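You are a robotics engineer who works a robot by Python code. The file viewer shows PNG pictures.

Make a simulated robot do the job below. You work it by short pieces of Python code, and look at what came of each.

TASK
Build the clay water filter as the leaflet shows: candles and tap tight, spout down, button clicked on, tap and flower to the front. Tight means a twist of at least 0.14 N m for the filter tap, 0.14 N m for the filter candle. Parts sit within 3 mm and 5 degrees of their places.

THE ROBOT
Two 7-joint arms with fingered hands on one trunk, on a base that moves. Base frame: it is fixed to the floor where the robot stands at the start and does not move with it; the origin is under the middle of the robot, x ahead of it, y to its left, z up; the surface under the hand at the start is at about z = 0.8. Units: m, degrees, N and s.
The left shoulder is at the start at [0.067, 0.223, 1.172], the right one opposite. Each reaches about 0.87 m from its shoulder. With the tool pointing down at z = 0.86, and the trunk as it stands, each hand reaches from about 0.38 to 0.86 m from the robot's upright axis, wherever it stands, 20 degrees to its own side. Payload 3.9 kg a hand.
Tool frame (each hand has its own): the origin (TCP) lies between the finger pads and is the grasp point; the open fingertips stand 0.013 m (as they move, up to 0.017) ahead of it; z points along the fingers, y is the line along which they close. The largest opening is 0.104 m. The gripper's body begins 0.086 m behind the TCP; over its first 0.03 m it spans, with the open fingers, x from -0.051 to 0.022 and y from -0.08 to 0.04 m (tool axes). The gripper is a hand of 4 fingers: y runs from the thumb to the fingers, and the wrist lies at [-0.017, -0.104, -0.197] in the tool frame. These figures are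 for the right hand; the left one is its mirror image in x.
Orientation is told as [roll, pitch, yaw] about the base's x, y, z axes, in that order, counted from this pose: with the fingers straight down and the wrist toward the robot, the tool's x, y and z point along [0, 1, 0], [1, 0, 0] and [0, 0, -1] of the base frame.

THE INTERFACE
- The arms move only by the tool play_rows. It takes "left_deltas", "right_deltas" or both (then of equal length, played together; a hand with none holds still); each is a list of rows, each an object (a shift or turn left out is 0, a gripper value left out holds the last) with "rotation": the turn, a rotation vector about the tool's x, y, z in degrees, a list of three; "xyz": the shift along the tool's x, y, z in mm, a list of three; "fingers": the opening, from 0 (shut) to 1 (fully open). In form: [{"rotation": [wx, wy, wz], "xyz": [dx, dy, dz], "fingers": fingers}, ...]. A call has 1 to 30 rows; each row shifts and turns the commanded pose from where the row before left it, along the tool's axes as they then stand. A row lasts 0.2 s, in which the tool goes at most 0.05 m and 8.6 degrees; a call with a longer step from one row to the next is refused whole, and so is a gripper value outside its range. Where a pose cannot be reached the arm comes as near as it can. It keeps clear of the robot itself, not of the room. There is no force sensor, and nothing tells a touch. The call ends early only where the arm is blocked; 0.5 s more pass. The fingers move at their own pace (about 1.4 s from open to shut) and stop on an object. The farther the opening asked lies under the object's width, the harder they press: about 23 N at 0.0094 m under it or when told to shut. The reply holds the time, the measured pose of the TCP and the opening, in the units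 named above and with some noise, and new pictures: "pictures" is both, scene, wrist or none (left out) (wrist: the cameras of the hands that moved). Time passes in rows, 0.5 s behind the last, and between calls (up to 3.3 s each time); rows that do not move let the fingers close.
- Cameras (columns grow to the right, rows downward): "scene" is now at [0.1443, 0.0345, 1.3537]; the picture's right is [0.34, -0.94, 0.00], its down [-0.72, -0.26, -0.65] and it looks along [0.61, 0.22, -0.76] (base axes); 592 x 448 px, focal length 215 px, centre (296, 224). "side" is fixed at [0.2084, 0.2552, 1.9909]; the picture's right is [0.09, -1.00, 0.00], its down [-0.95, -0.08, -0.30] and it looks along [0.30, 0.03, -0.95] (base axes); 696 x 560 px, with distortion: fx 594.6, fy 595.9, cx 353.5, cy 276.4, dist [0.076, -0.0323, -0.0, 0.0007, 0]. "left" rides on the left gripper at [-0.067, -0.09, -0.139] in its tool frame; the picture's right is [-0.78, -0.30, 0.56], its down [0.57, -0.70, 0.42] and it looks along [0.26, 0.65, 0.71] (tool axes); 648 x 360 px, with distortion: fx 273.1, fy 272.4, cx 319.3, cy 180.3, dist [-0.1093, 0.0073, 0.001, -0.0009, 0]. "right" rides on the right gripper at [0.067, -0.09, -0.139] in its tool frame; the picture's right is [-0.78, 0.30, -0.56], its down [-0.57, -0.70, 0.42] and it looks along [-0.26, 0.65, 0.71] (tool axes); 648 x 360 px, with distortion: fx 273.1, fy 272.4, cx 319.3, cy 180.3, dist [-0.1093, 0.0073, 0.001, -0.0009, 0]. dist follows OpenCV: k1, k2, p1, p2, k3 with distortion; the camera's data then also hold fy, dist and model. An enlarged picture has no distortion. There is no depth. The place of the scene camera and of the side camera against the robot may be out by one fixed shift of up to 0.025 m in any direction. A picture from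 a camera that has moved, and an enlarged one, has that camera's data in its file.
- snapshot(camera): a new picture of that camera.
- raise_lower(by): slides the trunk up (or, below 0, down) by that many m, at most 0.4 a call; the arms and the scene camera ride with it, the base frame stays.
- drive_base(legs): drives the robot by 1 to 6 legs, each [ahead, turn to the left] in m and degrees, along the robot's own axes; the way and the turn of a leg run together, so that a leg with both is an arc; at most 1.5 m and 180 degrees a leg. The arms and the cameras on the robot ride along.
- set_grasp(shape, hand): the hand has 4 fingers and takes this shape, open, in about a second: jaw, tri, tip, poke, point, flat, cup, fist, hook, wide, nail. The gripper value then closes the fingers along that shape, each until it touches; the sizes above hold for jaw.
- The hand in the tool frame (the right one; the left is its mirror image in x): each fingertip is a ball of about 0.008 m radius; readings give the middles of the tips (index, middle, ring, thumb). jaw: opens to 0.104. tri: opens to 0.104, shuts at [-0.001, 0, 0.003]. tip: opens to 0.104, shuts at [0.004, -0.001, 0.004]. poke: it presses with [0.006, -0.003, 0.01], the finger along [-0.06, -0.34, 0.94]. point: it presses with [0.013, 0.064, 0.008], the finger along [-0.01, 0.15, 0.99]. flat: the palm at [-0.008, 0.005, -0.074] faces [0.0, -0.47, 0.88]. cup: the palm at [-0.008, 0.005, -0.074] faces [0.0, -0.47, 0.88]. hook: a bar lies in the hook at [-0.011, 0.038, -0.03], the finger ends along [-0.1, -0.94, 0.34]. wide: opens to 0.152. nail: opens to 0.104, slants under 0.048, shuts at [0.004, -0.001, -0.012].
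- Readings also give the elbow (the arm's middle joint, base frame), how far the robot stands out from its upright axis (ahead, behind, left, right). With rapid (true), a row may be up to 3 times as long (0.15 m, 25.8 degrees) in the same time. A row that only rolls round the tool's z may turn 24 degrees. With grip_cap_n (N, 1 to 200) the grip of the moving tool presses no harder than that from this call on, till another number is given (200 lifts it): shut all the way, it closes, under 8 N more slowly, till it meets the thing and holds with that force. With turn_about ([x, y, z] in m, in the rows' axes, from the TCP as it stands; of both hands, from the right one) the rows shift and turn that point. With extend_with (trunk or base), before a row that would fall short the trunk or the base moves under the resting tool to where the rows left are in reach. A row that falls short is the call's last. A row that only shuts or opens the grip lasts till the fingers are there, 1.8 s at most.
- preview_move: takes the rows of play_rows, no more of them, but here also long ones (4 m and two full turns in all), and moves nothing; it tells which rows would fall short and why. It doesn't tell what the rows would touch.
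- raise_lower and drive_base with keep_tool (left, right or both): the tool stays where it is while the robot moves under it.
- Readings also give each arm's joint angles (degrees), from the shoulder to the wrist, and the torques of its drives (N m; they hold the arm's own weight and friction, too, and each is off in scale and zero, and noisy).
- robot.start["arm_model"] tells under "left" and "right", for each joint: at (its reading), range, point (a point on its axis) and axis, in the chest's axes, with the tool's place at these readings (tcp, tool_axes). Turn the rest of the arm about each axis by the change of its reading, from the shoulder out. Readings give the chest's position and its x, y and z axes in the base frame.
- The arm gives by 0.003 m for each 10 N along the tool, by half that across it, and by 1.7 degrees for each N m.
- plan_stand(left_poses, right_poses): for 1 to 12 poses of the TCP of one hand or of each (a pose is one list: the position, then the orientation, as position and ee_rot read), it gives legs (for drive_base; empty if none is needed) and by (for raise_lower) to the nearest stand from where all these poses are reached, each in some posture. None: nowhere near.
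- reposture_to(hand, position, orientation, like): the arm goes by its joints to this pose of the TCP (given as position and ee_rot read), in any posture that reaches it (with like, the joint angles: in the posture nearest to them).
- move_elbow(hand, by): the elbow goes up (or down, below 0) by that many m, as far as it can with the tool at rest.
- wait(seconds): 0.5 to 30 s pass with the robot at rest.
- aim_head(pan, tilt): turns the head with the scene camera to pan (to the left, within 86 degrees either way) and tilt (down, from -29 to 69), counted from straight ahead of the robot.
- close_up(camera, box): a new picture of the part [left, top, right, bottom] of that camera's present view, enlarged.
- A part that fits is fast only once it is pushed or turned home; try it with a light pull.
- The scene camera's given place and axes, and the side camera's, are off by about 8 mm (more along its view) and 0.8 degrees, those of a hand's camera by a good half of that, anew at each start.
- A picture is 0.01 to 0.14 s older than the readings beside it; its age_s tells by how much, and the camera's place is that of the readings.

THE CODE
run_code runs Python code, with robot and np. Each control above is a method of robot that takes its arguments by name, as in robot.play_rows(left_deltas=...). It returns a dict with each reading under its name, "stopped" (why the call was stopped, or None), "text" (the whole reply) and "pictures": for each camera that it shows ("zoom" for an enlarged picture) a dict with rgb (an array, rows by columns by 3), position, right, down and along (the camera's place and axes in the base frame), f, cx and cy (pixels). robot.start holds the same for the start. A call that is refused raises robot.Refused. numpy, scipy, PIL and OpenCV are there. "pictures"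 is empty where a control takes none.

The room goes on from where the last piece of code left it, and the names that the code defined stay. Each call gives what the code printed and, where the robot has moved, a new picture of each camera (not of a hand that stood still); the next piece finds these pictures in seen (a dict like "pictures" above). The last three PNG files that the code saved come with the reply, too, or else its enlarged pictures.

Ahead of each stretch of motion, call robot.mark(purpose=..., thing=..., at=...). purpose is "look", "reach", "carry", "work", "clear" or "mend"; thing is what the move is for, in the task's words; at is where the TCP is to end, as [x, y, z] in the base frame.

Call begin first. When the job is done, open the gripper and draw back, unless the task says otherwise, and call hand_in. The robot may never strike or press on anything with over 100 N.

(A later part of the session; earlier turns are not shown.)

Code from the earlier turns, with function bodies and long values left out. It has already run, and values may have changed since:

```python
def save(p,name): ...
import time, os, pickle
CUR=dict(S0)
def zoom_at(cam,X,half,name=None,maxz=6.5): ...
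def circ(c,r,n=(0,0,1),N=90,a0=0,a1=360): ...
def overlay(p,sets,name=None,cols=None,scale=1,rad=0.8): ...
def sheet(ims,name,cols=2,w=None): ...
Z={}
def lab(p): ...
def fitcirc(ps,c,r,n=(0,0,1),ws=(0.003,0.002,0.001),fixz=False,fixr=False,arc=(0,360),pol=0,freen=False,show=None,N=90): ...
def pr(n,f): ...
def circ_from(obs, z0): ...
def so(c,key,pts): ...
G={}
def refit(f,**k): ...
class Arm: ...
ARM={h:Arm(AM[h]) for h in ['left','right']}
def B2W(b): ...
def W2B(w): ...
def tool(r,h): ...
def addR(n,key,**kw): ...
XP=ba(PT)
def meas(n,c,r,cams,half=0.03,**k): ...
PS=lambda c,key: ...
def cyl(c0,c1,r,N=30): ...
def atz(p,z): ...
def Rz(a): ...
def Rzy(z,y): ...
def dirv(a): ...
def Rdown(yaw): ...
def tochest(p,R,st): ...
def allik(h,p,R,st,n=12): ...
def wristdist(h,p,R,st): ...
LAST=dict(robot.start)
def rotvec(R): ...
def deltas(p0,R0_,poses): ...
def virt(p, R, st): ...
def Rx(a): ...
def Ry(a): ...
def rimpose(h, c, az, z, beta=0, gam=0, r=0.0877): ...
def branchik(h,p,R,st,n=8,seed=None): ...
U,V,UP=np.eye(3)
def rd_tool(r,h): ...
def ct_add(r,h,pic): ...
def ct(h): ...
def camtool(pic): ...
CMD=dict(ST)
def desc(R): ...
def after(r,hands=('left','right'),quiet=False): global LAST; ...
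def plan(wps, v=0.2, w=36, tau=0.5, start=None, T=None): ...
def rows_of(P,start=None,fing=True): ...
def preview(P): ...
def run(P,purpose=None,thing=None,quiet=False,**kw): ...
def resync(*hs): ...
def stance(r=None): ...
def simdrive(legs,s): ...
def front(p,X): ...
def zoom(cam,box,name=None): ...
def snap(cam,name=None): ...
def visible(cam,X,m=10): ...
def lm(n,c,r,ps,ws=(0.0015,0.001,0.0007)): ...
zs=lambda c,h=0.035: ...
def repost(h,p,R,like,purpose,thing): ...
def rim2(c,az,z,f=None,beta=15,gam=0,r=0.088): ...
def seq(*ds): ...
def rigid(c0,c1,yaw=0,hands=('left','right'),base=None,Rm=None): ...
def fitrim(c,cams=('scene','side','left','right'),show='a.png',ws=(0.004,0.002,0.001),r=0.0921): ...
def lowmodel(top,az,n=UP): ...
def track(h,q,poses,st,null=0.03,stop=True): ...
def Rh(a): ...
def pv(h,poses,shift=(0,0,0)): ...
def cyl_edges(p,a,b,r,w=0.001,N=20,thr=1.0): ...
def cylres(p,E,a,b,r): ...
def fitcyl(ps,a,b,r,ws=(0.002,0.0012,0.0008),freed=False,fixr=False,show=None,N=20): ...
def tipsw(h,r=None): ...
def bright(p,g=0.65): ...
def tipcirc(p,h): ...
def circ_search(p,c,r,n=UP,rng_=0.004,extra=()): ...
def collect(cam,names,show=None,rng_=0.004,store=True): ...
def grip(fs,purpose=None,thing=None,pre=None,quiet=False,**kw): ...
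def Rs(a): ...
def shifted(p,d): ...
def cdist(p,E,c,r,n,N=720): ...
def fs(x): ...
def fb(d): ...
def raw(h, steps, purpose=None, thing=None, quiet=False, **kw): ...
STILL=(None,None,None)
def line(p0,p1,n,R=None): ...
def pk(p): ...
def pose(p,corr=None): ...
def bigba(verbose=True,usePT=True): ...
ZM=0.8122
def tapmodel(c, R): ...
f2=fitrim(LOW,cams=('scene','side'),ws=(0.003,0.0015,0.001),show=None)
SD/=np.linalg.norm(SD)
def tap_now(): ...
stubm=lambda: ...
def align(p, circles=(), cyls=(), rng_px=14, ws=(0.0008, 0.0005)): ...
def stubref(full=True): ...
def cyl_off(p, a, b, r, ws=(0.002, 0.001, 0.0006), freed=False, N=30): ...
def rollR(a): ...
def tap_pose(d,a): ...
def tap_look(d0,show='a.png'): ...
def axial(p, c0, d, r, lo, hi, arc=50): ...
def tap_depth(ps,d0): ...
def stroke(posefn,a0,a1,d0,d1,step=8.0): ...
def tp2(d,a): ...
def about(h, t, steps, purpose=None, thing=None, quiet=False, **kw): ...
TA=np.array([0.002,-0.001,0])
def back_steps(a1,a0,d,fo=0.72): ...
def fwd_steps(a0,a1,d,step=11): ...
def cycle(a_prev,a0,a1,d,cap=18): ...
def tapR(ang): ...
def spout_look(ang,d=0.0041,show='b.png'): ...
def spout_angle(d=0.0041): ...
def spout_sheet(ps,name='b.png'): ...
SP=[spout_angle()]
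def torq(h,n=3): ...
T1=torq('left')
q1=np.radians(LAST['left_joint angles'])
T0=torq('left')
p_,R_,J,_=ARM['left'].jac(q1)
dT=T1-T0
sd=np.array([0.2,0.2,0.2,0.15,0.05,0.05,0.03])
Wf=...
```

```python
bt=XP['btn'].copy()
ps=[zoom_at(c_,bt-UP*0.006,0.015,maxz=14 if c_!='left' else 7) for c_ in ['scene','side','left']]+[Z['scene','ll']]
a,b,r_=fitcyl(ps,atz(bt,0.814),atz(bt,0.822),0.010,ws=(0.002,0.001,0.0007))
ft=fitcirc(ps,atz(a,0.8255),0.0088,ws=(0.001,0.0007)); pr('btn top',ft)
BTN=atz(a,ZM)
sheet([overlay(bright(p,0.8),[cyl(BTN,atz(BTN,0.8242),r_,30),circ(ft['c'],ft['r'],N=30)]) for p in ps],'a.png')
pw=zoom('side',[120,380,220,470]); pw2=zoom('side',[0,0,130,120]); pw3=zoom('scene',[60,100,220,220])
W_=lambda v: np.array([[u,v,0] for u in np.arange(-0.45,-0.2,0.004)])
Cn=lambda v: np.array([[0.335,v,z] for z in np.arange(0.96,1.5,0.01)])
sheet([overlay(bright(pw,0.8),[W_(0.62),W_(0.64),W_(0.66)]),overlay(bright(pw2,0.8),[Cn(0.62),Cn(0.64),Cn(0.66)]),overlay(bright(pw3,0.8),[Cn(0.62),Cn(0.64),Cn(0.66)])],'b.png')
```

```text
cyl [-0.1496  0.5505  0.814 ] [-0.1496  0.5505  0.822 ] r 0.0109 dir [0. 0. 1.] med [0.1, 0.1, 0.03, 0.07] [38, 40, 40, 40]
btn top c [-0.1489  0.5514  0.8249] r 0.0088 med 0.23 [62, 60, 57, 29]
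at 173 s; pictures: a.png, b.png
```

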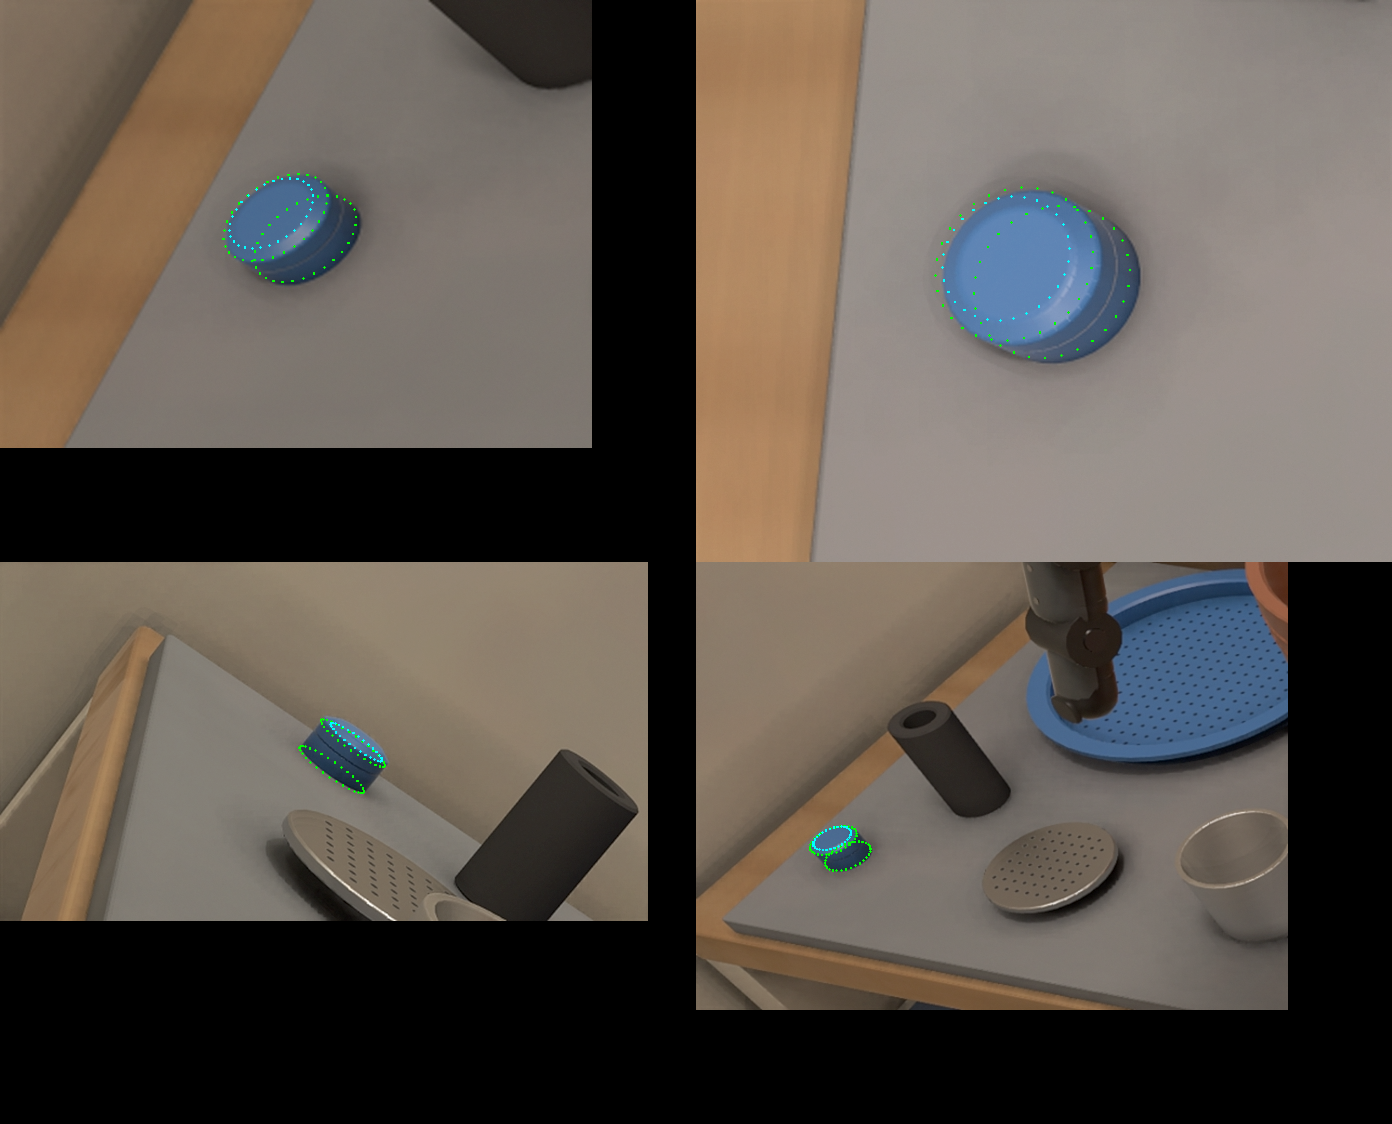

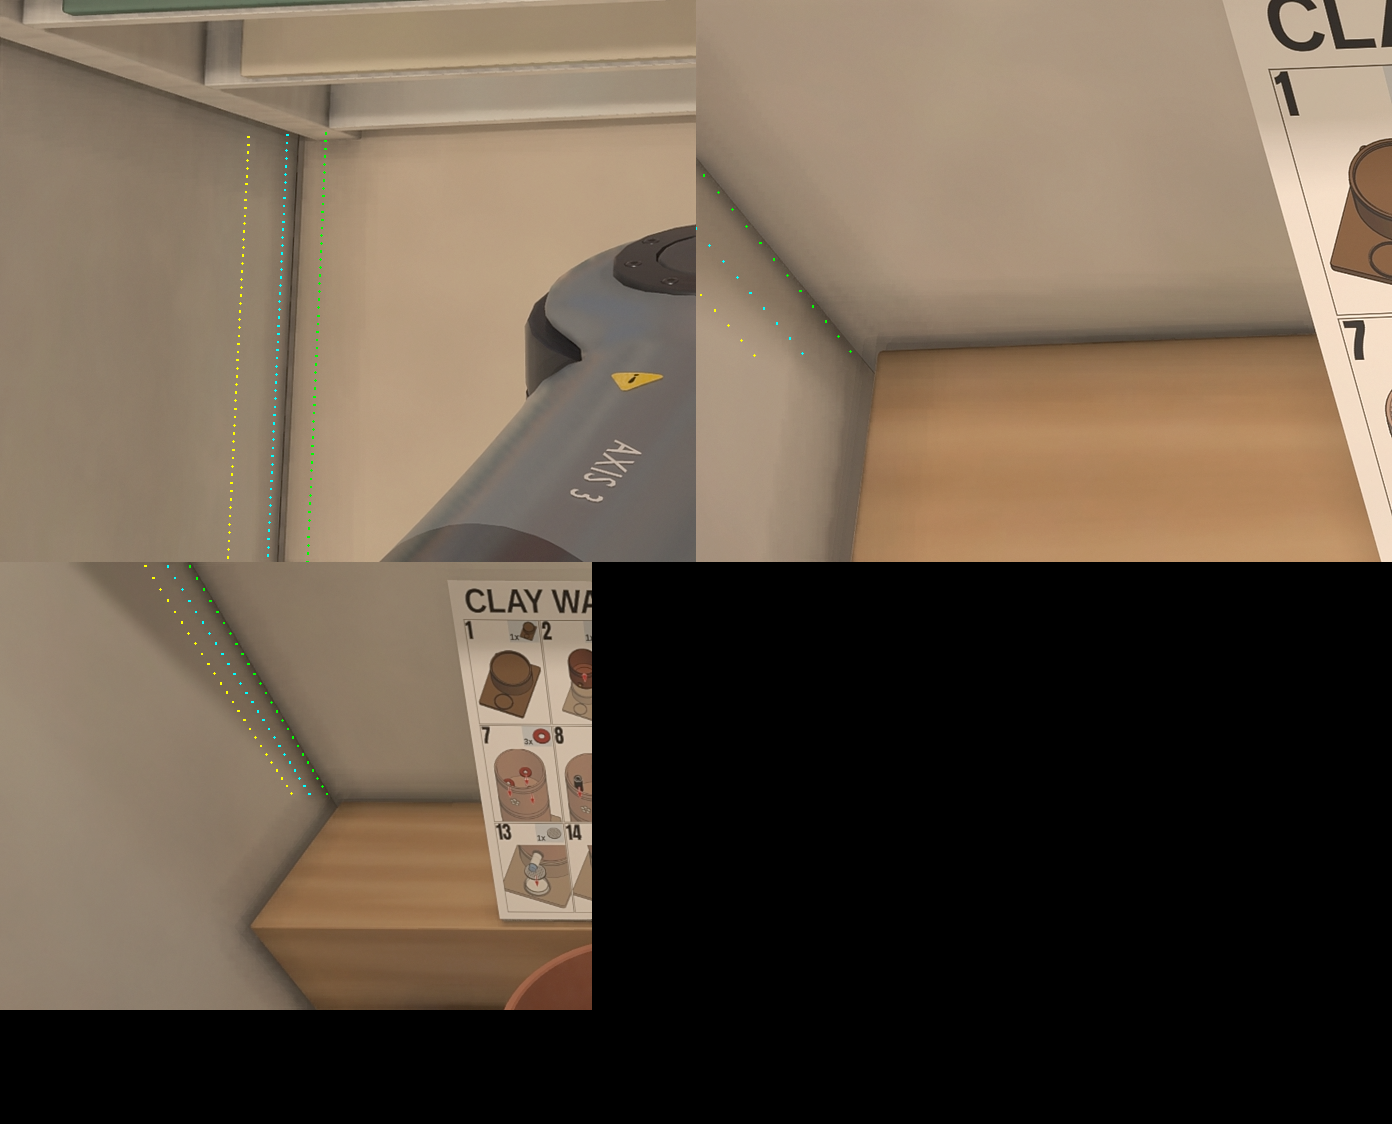

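```python
BTN=np.array([-0.1497,0.5497,ZM])
def Rpa(pitch,a): return Ry(pitch)@Rh(a)
print(np.abs(Rpa(90,-108)-Rdown(18)).max())
Rg=Rdown(18); pg=atz(BTN,0.8259)-Rg@[0.0018,-0.0005,0]
p0,Rp=CMD['left']
wps=[(p0-SD*0.04,Rs(185),0.45),((-0.175,0.03,0.93),Rpa(5,140)),((-0.175,0.10,0.925),Rpa(12,80)),((-0.17,0.22,0.925),Rpa(35,15)),((-0.165,0.36,0.93),Rpa(62,-45),0.33),((-0.158,0.49,0.925),Rpa(84,-95)),(pg+[0,0,0.06],Rg),(pg+[0,0,0.02],Rg),(pg,Rg)]
P=plan({'left':wps},v=[0.08,0.2,0.2,0.2,0.2,0.2,0.15,0.1,0.04],w=78)
print(len(P['left']),preview(P))
o=track('left',np.radians(LAST['left_joint angles']),P['left'],stance(),stop=False)
for (q,e,el),(p,R,f) in list(zip(o,P['left']))[::2]: print(np.degrees(q).round(),round(e,4),el.round(2),(p+R@[0.017,-0.104,-0.197]).round(3),(p+R@[-0.067,-0.09,-0.139]).round(3))
```

```text
2.220446049250313e-16
31 every row is in reach
[  21.    4.  -84.   61.  -61. -113. -160.] 0.0029 [-0.41  0.21  1.03] [-0.322 -0.095  0.89 ] [-0.264 -0.1    0.975]
[  16.    5.  -81.   65.  -65. -113. -158.] 0.0 [-0.43  0.21  1.02] [-0.346 -0.098  0.9  ] [-0.288 -0.094  0.985]
[   8.    7.  -76.   78.  -63. -108. -149.] 0.0 [-0.47  0.23  1.02] [-0.363 -0.092  0.945] [-0.303 -0.058  1.021]
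[  -1.   13.  -70.   98.  -56.  -97. -136.] 0.0 [-0.51  0.26  1.01] [-0.364 -0.051  1.008] [-0.302  0.018  1.053]
[ -10.   22.  -62.  116.  -42.  -81. -123.] 0.0 [-0.56  0.3   1.03] [-0.354  0.025  1.053] [-0.296  0.11   1.052]
[ -19.   31.  -50.  130.  -22.  -63. -113.] 0.0 [-0.6   0.35  1.05] [-0.34   0.117  1.075] [-0.294  0.196  1.027]
[ -26.   38.  -31.  138.   10.  -51. -106.] 0.0 [-0.63  0.38  1.08] [-0.319  0.214  1.086] [-0.298  0.267  1.   ]
[ -32.   46.  -12.  138.   49.  -39. -101.] 0.0 [-0.64  0.42  1.12] [-0.308  0.308  1.077] [-0.31   0.32   0.975]
[-36.  45.   2. 134.  70. -37. -89.] 0.0 [-0.66  0.41  1.13] [-0.31   0.377  1.073] [-0.327  0.349  0.975]
[-36.  40.  12. 128.  75. -39. -66.] 0.0 [-0.66  0.4   1.12] [-0.313  0.433  1.075] [-0.33   0.37   0.996]
[-33.  35.  16. 124.  57. -44. -30.] 0.0 [-0.65  0.38  1.1 ] [-0.308  0.467  1.09 ] [-0.306  0.386  1.027]
[-24.  32.  19. 116.  40. -56.  -4.] 0.0 [-0.61  0.38  1.08] [-0.283  0.499  1.103] [-0.257  0.417  1.046]
[-17.  32.  18. 105.  33. -58.   5.] 0.0 [-0.58  0.38  1.07] [-0.259  0.526  1.083] [-0.222  0.448  1.026]
[-15.  31.  17.  98.  30. -55.   5.] 0.0 [-0.57  0.37  1.06] [-0.253  0.532  1.05 ] [-0.214  0.457  0.992]
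[-14.  30.  16.  95.  30. -52.   4.] 0.0 [-0.56  0.37  1.06] [-0.253  0.532  1.029] [-0.214  0.457  0.971]
[-14.  29.  15.  94.  30. -51.   4.] 0.0 [-0.56  0.37  1.06] [-0.253  0.532  1.023] [-0.214  0.457  0.965]
at 173 s; pictures: scene, side
```

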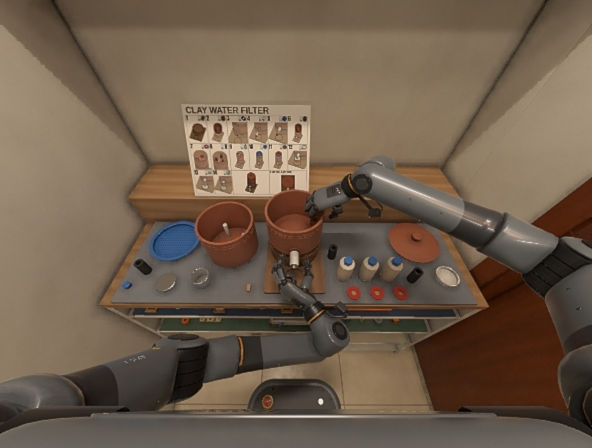

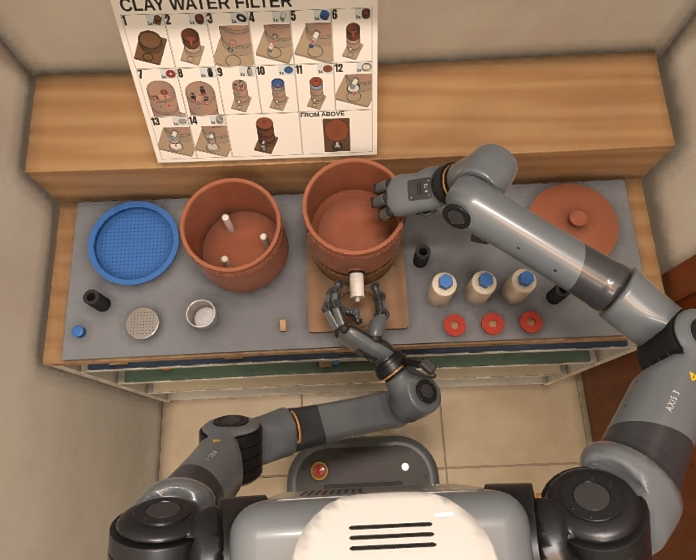

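```python
import inspect
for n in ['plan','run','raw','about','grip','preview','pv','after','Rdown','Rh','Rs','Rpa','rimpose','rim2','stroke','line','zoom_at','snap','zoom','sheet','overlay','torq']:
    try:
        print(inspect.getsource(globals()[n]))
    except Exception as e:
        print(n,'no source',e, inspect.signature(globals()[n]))
```

```text
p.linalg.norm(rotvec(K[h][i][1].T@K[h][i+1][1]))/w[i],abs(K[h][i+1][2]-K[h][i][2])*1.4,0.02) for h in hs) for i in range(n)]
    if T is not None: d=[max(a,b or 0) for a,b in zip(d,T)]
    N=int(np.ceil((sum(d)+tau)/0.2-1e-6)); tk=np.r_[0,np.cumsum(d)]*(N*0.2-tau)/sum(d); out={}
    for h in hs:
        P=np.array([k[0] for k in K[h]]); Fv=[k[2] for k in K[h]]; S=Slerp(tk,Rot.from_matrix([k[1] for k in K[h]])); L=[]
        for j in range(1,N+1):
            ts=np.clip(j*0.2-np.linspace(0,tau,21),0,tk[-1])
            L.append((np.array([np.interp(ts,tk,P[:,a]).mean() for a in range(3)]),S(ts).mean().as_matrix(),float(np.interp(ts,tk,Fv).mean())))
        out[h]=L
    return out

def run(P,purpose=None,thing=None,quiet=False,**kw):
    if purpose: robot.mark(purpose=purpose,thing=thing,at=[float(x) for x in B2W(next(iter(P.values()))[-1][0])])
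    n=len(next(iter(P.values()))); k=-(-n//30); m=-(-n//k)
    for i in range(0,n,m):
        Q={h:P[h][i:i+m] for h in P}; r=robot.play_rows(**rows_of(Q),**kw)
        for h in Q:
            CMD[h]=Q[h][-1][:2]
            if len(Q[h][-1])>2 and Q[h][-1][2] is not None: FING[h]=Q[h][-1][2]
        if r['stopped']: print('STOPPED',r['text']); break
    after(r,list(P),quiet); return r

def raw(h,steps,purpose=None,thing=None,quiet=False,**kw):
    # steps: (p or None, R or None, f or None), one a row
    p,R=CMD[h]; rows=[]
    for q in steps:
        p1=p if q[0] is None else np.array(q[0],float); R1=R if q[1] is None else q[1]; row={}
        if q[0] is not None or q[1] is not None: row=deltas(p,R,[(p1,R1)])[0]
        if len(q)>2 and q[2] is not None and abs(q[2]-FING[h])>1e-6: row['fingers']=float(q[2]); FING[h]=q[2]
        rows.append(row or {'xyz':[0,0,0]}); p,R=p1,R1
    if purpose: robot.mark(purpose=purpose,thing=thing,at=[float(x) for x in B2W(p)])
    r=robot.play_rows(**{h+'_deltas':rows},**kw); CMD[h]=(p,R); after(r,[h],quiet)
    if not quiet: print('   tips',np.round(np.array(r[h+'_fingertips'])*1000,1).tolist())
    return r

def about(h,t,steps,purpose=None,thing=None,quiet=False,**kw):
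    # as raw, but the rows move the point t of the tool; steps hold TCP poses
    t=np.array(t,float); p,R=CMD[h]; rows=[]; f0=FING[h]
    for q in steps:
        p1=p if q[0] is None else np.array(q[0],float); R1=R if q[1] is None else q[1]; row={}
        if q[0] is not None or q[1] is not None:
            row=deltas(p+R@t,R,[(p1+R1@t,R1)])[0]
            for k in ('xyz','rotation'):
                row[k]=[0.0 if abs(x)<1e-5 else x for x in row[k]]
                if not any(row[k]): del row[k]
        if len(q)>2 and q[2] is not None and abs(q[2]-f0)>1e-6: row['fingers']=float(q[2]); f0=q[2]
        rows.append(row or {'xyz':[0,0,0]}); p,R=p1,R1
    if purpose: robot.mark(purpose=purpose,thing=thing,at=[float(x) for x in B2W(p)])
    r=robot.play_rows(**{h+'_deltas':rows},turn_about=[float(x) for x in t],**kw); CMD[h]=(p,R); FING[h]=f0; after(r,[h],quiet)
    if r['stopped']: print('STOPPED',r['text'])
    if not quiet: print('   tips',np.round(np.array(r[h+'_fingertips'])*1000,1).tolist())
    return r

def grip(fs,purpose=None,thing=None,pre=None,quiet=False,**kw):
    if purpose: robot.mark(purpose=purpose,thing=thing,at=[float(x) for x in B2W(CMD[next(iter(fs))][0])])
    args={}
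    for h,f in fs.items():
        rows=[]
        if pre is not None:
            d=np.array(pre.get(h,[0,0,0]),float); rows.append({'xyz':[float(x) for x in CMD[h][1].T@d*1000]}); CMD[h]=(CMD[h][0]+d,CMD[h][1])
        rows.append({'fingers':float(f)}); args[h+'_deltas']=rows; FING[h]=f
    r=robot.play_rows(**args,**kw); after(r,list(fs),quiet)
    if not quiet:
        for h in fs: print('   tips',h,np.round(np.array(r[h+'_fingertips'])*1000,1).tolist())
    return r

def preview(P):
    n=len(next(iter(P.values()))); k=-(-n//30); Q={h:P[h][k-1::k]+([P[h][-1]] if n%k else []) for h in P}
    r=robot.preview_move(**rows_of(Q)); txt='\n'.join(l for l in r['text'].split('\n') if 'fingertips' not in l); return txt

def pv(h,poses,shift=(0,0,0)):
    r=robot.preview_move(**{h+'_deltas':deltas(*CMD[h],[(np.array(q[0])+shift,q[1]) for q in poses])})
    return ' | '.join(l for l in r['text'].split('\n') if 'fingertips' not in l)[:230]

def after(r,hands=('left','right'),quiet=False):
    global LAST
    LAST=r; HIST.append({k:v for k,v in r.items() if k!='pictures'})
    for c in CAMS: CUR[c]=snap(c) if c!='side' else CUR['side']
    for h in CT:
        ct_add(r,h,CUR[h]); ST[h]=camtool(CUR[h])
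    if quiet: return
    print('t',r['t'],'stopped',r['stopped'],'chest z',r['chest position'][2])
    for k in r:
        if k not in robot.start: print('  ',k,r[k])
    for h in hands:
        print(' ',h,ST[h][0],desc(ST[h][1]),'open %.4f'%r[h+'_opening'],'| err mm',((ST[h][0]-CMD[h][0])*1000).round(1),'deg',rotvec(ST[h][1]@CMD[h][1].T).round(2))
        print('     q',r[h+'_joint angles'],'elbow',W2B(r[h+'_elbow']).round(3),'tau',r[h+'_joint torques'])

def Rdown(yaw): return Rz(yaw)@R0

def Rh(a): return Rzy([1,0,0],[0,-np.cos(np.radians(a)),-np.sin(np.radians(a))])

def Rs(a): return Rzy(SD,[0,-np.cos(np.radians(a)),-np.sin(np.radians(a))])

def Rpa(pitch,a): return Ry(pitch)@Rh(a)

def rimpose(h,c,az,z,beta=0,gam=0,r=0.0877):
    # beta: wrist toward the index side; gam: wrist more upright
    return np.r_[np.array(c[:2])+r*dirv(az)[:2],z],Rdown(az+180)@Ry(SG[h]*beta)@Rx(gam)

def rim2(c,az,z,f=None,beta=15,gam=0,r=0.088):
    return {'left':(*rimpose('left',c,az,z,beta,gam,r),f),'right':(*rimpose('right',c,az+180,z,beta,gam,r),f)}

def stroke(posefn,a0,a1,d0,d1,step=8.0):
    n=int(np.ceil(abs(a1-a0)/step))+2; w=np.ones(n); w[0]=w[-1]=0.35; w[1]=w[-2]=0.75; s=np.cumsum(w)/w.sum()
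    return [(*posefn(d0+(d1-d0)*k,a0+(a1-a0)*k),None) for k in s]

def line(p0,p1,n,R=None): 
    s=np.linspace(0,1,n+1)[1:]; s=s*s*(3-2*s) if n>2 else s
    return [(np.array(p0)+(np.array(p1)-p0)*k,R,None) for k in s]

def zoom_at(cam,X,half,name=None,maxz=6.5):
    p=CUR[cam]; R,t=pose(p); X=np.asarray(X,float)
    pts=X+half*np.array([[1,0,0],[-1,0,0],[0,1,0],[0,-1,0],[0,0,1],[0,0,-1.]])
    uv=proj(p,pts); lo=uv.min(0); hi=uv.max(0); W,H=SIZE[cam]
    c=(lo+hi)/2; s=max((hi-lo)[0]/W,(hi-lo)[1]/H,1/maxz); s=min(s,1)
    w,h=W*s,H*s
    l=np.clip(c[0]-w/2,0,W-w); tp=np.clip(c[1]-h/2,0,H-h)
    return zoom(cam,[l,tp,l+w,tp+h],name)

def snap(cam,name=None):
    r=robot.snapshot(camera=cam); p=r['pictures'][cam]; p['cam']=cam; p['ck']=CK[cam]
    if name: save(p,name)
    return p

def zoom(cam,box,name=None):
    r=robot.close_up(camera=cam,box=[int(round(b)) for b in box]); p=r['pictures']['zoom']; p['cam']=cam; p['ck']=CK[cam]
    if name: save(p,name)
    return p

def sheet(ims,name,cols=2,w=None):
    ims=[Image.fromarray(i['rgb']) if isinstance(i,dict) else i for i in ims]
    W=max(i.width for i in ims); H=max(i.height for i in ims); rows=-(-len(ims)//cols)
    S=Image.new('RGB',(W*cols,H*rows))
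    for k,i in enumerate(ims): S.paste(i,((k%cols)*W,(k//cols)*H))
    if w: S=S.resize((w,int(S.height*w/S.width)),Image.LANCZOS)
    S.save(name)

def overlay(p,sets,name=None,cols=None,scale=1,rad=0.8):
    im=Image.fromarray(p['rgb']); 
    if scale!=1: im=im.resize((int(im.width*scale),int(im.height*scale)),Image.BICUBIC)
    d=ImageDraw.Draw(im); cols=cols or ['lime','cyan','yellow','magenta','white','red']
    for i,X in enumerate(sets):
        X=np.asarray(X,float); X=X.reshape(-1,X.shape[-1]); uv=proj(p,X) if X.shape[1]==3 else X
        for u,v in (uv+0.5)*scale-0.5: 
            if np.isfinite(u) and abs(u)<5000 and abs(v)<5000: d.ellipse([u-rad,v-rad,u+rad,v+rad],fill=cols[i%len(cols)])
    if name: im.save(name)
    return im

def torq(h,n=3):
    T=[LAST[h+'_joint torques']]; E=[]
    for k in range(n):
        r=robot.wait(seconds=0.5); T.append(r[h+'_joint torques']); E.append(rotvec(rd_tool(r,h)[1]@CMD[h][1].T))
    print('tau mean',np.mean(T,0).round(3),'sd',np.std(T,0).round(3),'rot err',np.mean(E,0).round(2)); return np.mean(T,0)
at 173 s; pictures: none, as the robot has not moved
```

```python
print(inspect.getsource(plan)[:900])
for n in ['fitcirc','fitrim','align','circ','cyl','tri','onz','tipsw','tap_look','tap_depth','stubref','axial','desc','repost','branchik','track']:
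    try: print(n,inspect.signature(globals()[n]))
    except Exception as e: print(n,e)
for w in wps: print(w[0],desc(w[1]),w[2])
print(CMD['left'][0],desc(CMD['left'][1]),CMD['right'][0],desc(CMD['right'][1]))
print(G.keys())
import time; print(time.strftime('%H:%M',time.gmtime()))
a=zoom_at('side',[-0.1497,0.5497,0.82],0.03)
b=zoom_at('scene',[0.21,0.16,1.08],0.2,'leaf.png')
sheet([CUR['scene'],CUR['side'],CUR['left'],CUR['right']],'all.png')
save(a,'btn.png')
```

```text
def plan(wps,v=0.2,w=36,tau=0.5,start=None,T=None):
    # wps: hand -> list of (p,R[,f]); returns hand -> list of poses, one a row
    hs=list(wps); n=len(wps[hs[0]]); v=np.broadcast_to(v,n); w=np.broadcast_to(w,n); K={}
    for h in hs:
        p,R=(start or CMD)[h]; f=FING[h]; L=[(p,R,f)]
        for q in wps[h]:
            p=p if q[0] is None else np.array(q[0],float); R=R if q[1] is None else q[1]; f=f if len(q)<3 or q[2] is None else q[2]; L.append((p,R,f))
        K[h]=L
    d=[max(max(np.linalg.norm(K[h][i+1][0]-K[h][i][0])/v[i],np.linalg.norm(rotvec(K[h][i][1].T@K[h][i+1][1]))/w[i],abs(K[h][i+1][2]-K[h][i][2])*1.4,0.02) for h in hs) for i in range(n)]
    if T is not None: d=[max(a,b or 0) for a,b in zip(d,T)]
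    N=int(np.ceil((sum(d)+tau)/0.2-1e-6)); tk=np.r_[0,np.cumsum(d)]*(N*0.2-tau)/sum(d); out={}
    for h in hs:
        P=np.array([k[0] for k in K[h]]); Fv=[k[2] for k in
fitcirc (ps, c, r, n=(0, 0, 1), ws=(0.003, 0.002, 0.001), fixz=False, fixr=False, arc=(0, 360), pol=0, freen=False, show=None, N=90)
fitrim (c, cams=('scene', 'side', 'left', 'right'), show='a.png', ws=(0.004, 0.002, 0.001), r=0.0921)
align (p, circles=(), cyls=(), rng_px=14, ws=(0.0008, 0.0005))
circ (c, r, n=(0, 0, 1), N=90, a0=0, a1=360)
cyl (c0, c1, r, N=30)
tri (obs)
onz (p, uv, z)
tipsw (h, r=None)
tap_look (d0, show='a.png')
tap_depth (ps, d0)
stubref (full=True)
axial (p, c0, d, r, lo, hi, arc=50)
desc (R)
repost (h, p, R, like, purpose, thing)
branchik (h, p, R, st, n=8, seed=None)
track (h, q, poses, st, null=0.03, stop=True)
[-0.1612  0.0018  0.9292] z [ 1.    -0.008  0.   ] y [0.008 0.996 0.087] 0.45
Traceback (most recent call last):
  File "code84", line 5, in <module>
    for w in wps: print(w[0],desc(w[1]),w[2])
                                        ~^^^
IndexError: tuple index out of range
at 173 s; pictures: none, as the robot has not moved
```

```python
for w in wps: print(w[0],desc(w[1]),w[2:] )
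print(CMD['left'][0],desc(CMD['left'][1]),CMD['right'][0],desc(CMD['right'][1]))
print(G.keys())
a=zoom_at('side',[-0.1497,0.5497,0.82],0.03)
b=zoom_at('scene',[0.21,0.16,1.08],0.2,'leaf.png')
sheet([CUR['scene'],CUR['side'],CUR['left'],CUR['right']],'all.png')
save(a,'btn.png')
for q in P['left']: print(q[0],desc(q[1]),round(q[2],2))
```

```text
[-0.1612  0.0018  0.9292] z [ 1.    -0.008  0.   ] y [0.008 0.996 0.087] (0.45,)
(-0.175, 0.03, 0.93) z [ 0.996  0.    -0.087] y [-0.056  0.766 -0.64 ] ()
(-0.175, 0.1, 0.925) z [ 0.978  0.    -0.208] y [-0.205 -0.174 -0.963] ()
(-0.17, 0.22, 0.925) z [ 0.819  0.    -0.574] y [-0.148 -0.966 -0.212] ()
(-0.165, 0.36, 0.93) z [ 0.469  0.    -0.883] y [ 0.624 -0.707  0.332] (0.33,)
(-0.158, 0.49, 0.925) z [ 0.105  0.    -0.995] y [0.991 0.087 0.104] ()
[-0.1487  0.5481  0.8859] z [ 0.  0. -1.] y [0.951 0.309 0.   ] ()
[-0.1487  0.5481  0.8459] z [ 0.  0. -1.] y [0.951 0.309 0.   ] ()
[-0.1487  0.5481  0.8259] z [ 0.  0. -1.] y [0.951 0.309 0.   ] ()
[-0.1212  0.0015  0.9292] z [ 1.    -0.008  0.   ] y [0.008 0.974 0.225] [ 0.0022 -0.0877  0.987 ] z [ 0.259  0.    -0.966] y [-0.002  1.     0.   ]
dict_keys(['stand_o', 'stand_i', 'ring_o', 'ring_i', 'low_o', 'low_i', 'up_o', 'up_i', 'w1_o', 'w1_i', 'sl1_o', 'sl1_i', 'seal_o', 'seal_i', 'w2_o', 'w3_o', 'sl2_o', 'sl3_o', 'grid_o', 'tray_o', 'low2_o', 'boss'])
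[-0.1246  0.0015  0.9292] z [ 1.    -0.008 -0.   ] y [0.008 0.977 0.213] 0.5
[-0.1341  0.0016  0.9292] z [ 1.    -0.008 -0.   ] y [0.008 0.983 0.181] 0.48
[-0.1483  0.0023  0.9292] z [ 1.    -0.007 -0.001] y [0.007 0.993 0.118] 0.47
[-0.1598  0.0061  0.9293] z [ 1.    -0.002 -0.012] y [ 0.002  1.    -0.02 ] 0.45
[-0.167   0.0136  0.9295] z [ 0.999  0.004 -0.035] y [-0.012  0.971 -0.237] 0.45
[-0.1713  0.0237  0.9297] z [ 0.998  0.006 -0.066] y [-0.037  0.874 -0.485] 0.45
[-0.1741  0.0368  0.9293] z [ 0.995  0.009 -0.095] y [-0.074  0.714 -0.696] 0.45
[-0.175   0.053   0.9284] z [ 0.992  0.014 -0.126] y [-0.116  0.504 -0.856] 0.45
[-0.175   0.0709  0.9271] z [ 0.987  0.016 -0.158] y [-0.157  0.257 -0.953] 0.45
[-0.1749  0.0896  0.9259] z [ 0.981  0.015 -0.194] y [-0.194 -0.006 -0.981] 0.45
[-0.1744  0.1117  0.9252] z [ 0.969  0.029 -0.247] y [-0.231 -0.264 -0.937] 0.45
[-0.1735  0.1372  0.925 ] z [ 0.945  0.05  -0.324] y [-0.257 -0.5   -0.827] 0.45
[-0.1723  0.1642  0.925 ] z [ 0.91   0.058 -0.412] y [-0.255 -0.703 -0.664] 0.45
[-0.1712  0.1913  0.925 ] z [ 0.868  0.044 -0.495] y [-0.219 -0.861 -0.46 ] 0.45
[-0.1701  0.22    0.9253] z [ 0.818  0.036 -0.574] y [-0.131 -0.96  -0.247] 0.44
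[-0.1689  0.2511  0.9261] z [ 0.757  0.046 -0.652] y [ 0.014 -0.998 -0.055] 0.42
[-0.1677  0.284   0.9273] z [ 0.677  0.063 -0.733] y [ 0.199 -0.975  0.101] 0.4
[-0.1665  0.3171  0.9285] z [ 0.588  0.054 -0.807] y [ 0.392 -0.892  0.226] 0.37
[-0.1652  0.3509  0.9291] z [ 0.496  0.037 -0.867] y [ 0.582 -0.756  0.301] 0.34
[-0.1635  0.3862  0.9288] z [ 0.402  0.035 -0.915] y [ 0.758 -0.574  0.311] 0.33
[-0.1616  0.4229  0.9276] z [ 0.298  0.043 -0.954] y [ 0.897 -0.355  0.265] 0.33
[-0.1595  0.4592  0.9255] z [ 0.193  0.032 -0.981] y [ 0.975 -0.121  0.188] 0.33
[-0.1568  0.4914  0.9184] z [ 0.111  0.014 -0.994] y [0.991 0.068 0.111] 0.33
[-0.1534  0.5187  0.9055] z [ 0.053  0.003 -0.999] y [0.979 0.198 0.053] 0.33
[-0.1504  0.5375  0.8884] z [ 0.019  0.002 -1.   ] y [0.963 0.269 0.019] 0.33
[-0.1489  0.5469  0.8699] z [ 0.002  0.    -1.   ] y [0.953 0.304 0.002] 0.33
[-0.1487  0.5481  0.853 ] z [ 0.  0. -1.] y [0.951 0.309 0.   ] 0.33
[-0.1487  0.5481  0.8404] z [ 0.  0. -1.] y [0.951 0.309 0.   ] 0.33
[-0.1487  0.5481  0.8323] z [ 0.  0. -1.] y [0.951 0.309 0.   ] 0.33
[-0.1487  0.5481  0.8276] z [ 0.  0. -1.] y [0.951 0.309 0.   ] 0.33
[-0.1487  0.5481  0.8259] z [ 0.  0. -1.] y [0.951 0.309 0.   ] 0.33
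at 173 s; pictures: leaf.png, all.png, btn.png
```

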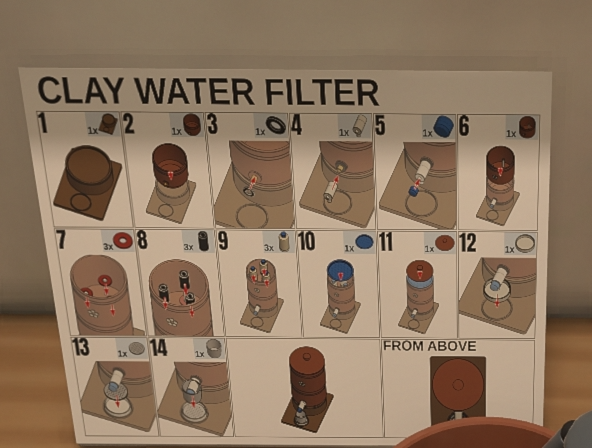

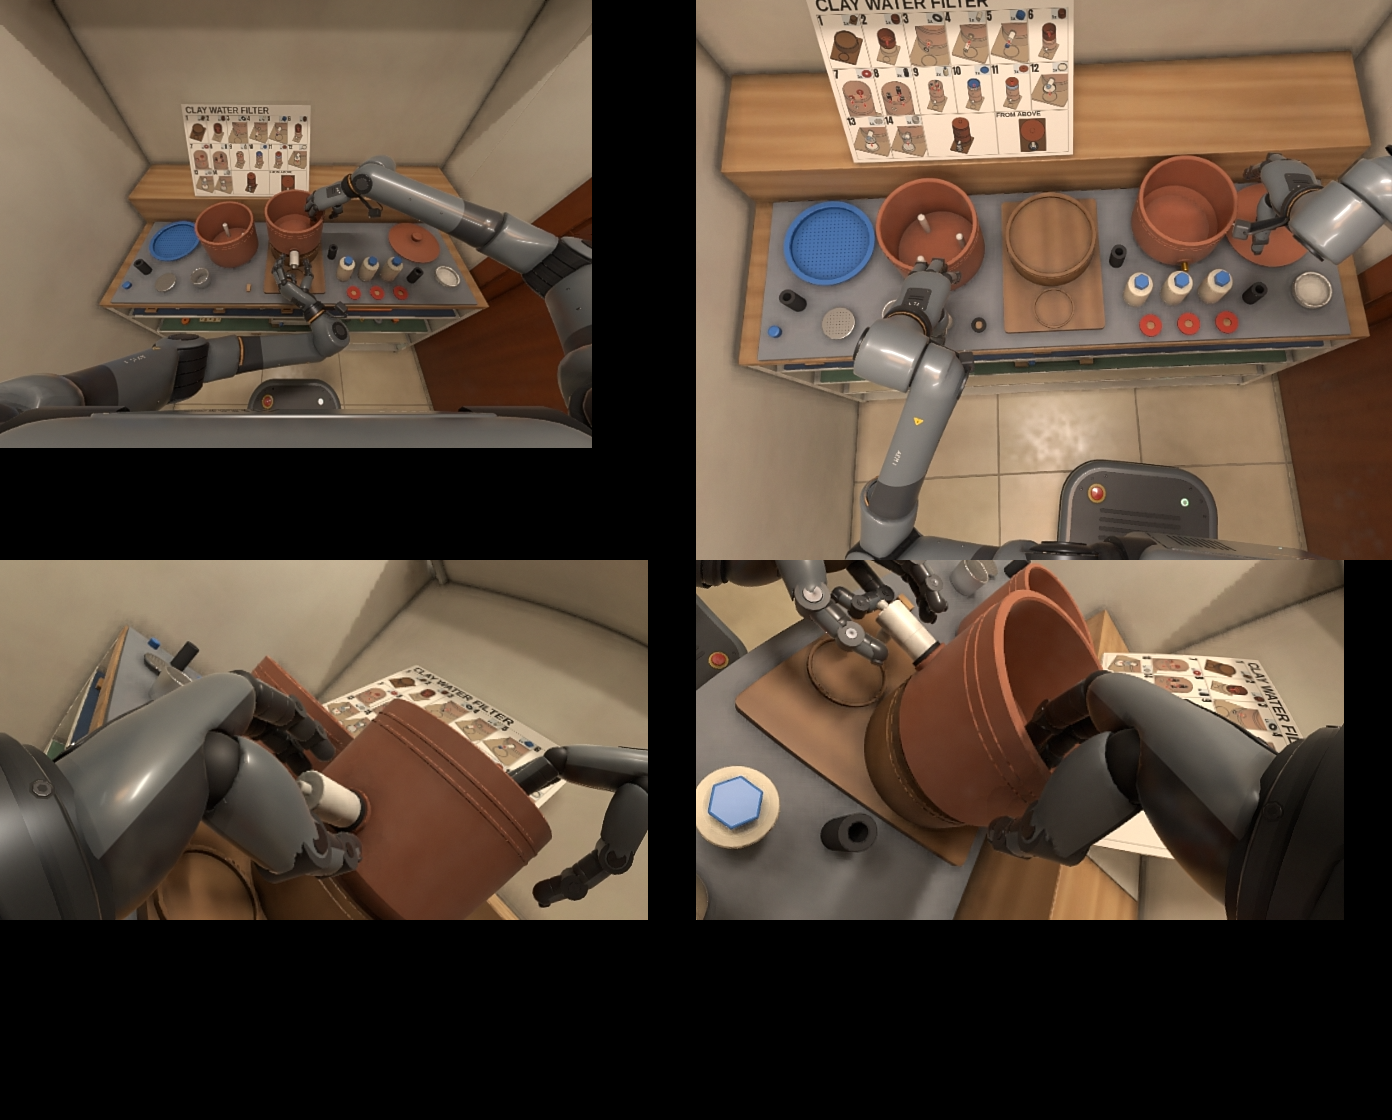

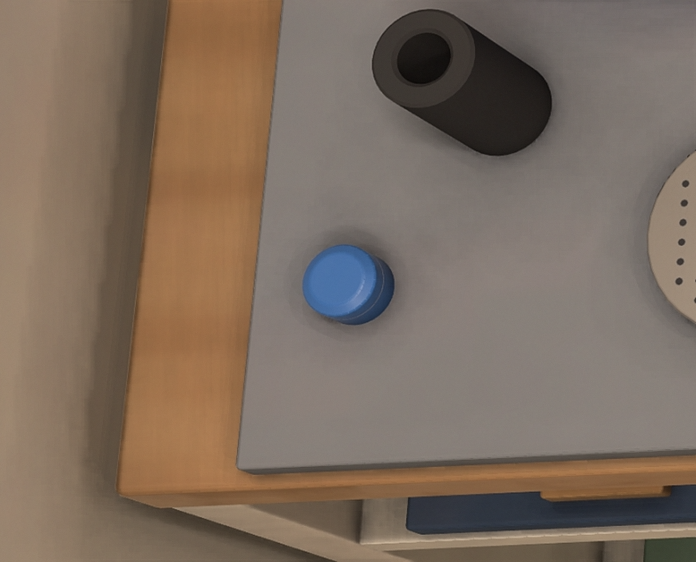

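```python
r=run(P,'reach','button',rapid=True)
CUR['side']=snap('side')
a=zoom_at('left',[-0.1497,0.5497,0.82],0.03)
ov=overlay(a,[circ([-0.1497,0.5497,ZM+0.012],0.011),circ([-0.1497,0.5497,ZM],0.011)])
b=zoom_at('scene',[-0.1497,0.5497,0.83],0.05)
c=zoom_at('left',[0.0035,0.2281,0.89],0.1)
sheet([ov,b,CUR['left'],c],'a.png')
```

```text
t 179.6 stopped None chest z 1.3015
   left joints allow a turn about the tool's z of [120.0, -170.0]
  left [-0.149   0.5483  0.8256] z [ 0.001 -0.003 -1.   ] y [0.95  0.311 0.   ] open 0.0359 | err mm [-0.3  0.2 -0.3] deg [-0.18 -0.07  0.13]
     q [-14.7, 29.5, 15.0, 94.9, 29.8, -50.9, 4.3] elbow [-0.563  0.371  1.055] tau [5.31, 9.28, 4.33, 7.17, -0.44, 0.61, 0.1]
at 180 s; pictures: scene, left, side, a.png
```

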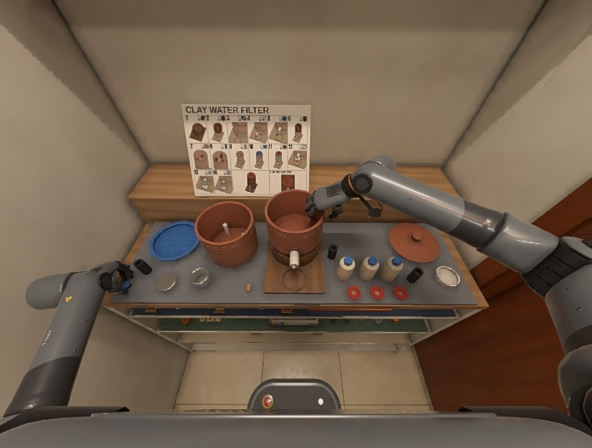

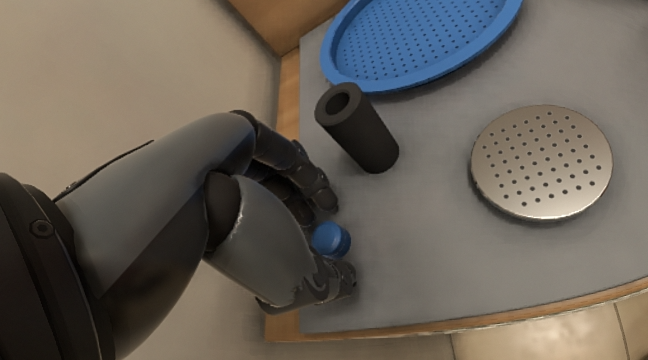

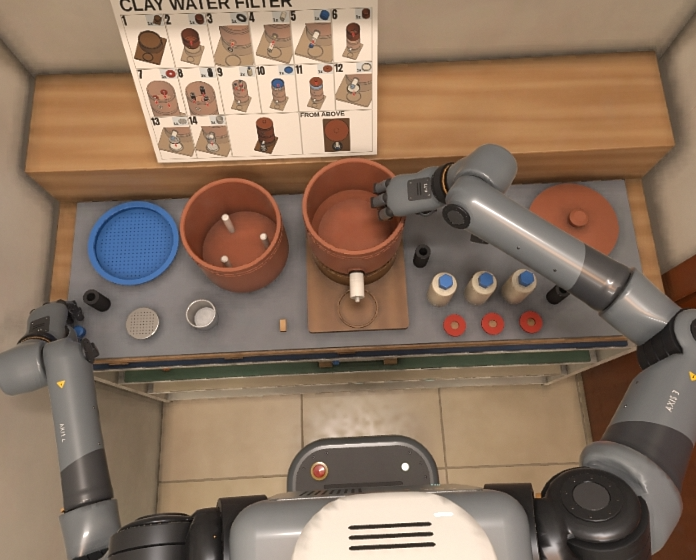

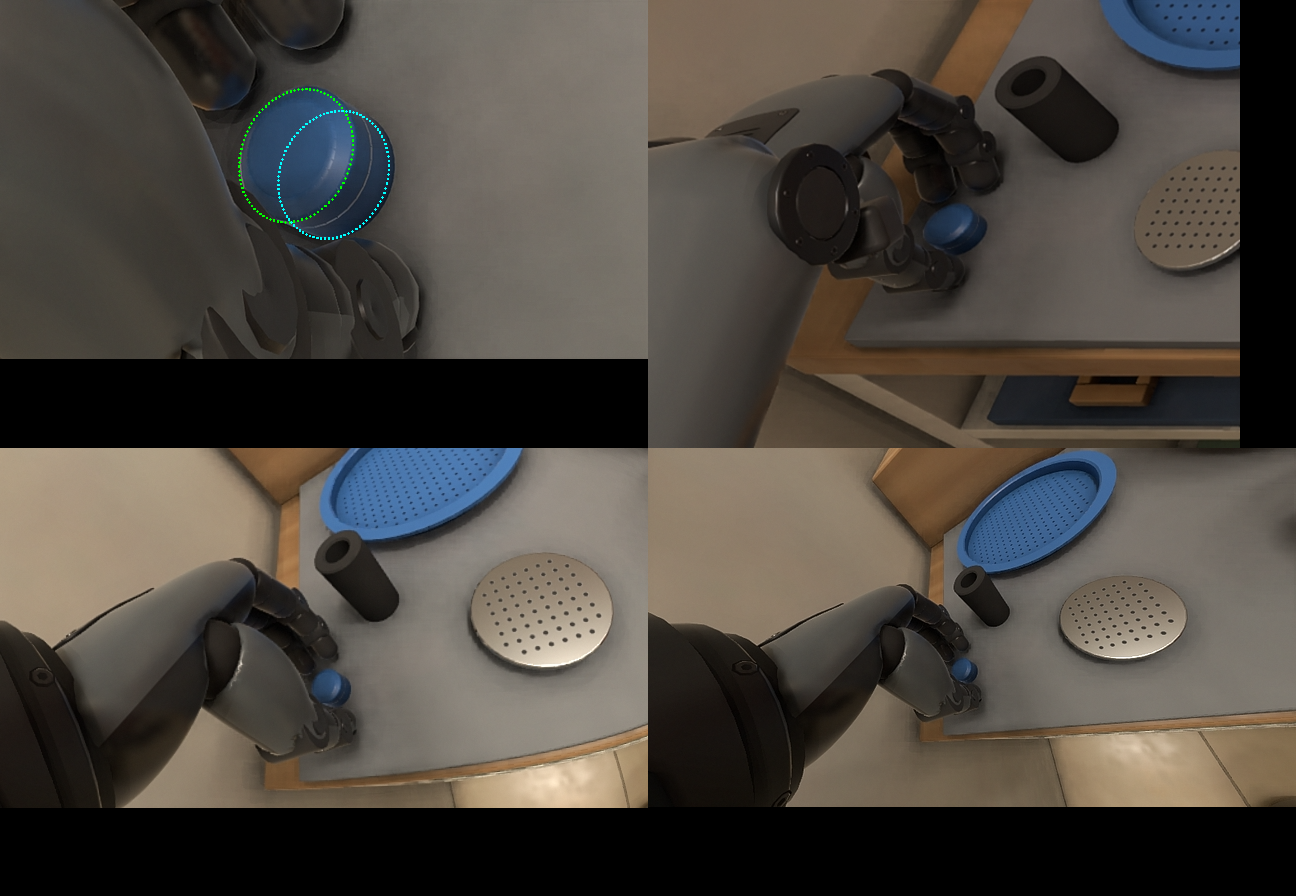

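```python
r=raw('left',[(None,None,0.0)]+[STILL]*4,'reach','button',grip_cap_n=7)
a=zoom_at('left',[-0.1497,0.5497,0.82],0.03)
ov=overlay(a,[circ([-0.1497,0.5497,ZM+0.012],0.011),circ([-0.1497,0.5497,ZM],0.011)])
b=zoom_at('scene',[-0.1497,0.5497,0.83],0.05)
ov2=overlay(b,[circ([-0.1497,0.5497,ZM+0.012],0.011),circ([-0.1497,0.5497,ZM],0.011)])
sheet([ov,ov2],'a.png')
```

```text
t 181.7 stopped None chest z 1.3014
   left joints allow a turn about the tool's z of [120.0, -170.0]
  left [-0.1489  0.5484  0.8259] z [ 0.001 -0.003 -1.   ] y [0.95  0.311 0.   ] open 0.0122 | err mm [-0.3  0.2  0. ] deg [-0.16 -0.08  0.13]
     q [-14.7, 29.5, 15.0, 95.0, 29.8, -51.0, 4.3] elbow [-0.565  0.375  1.056] tau [4.87, 8.79, 4.27, 6.99, -0.58, 0.62, 0.13]
   tips [[-8.2, 13.5, 3.8], [10.9, 12.7, 4.0], [30.4, -7.4, -61.0], [-0.4, -17.0, 3.2]]
at 182 s; pictures: scene, left, side, a.png
```

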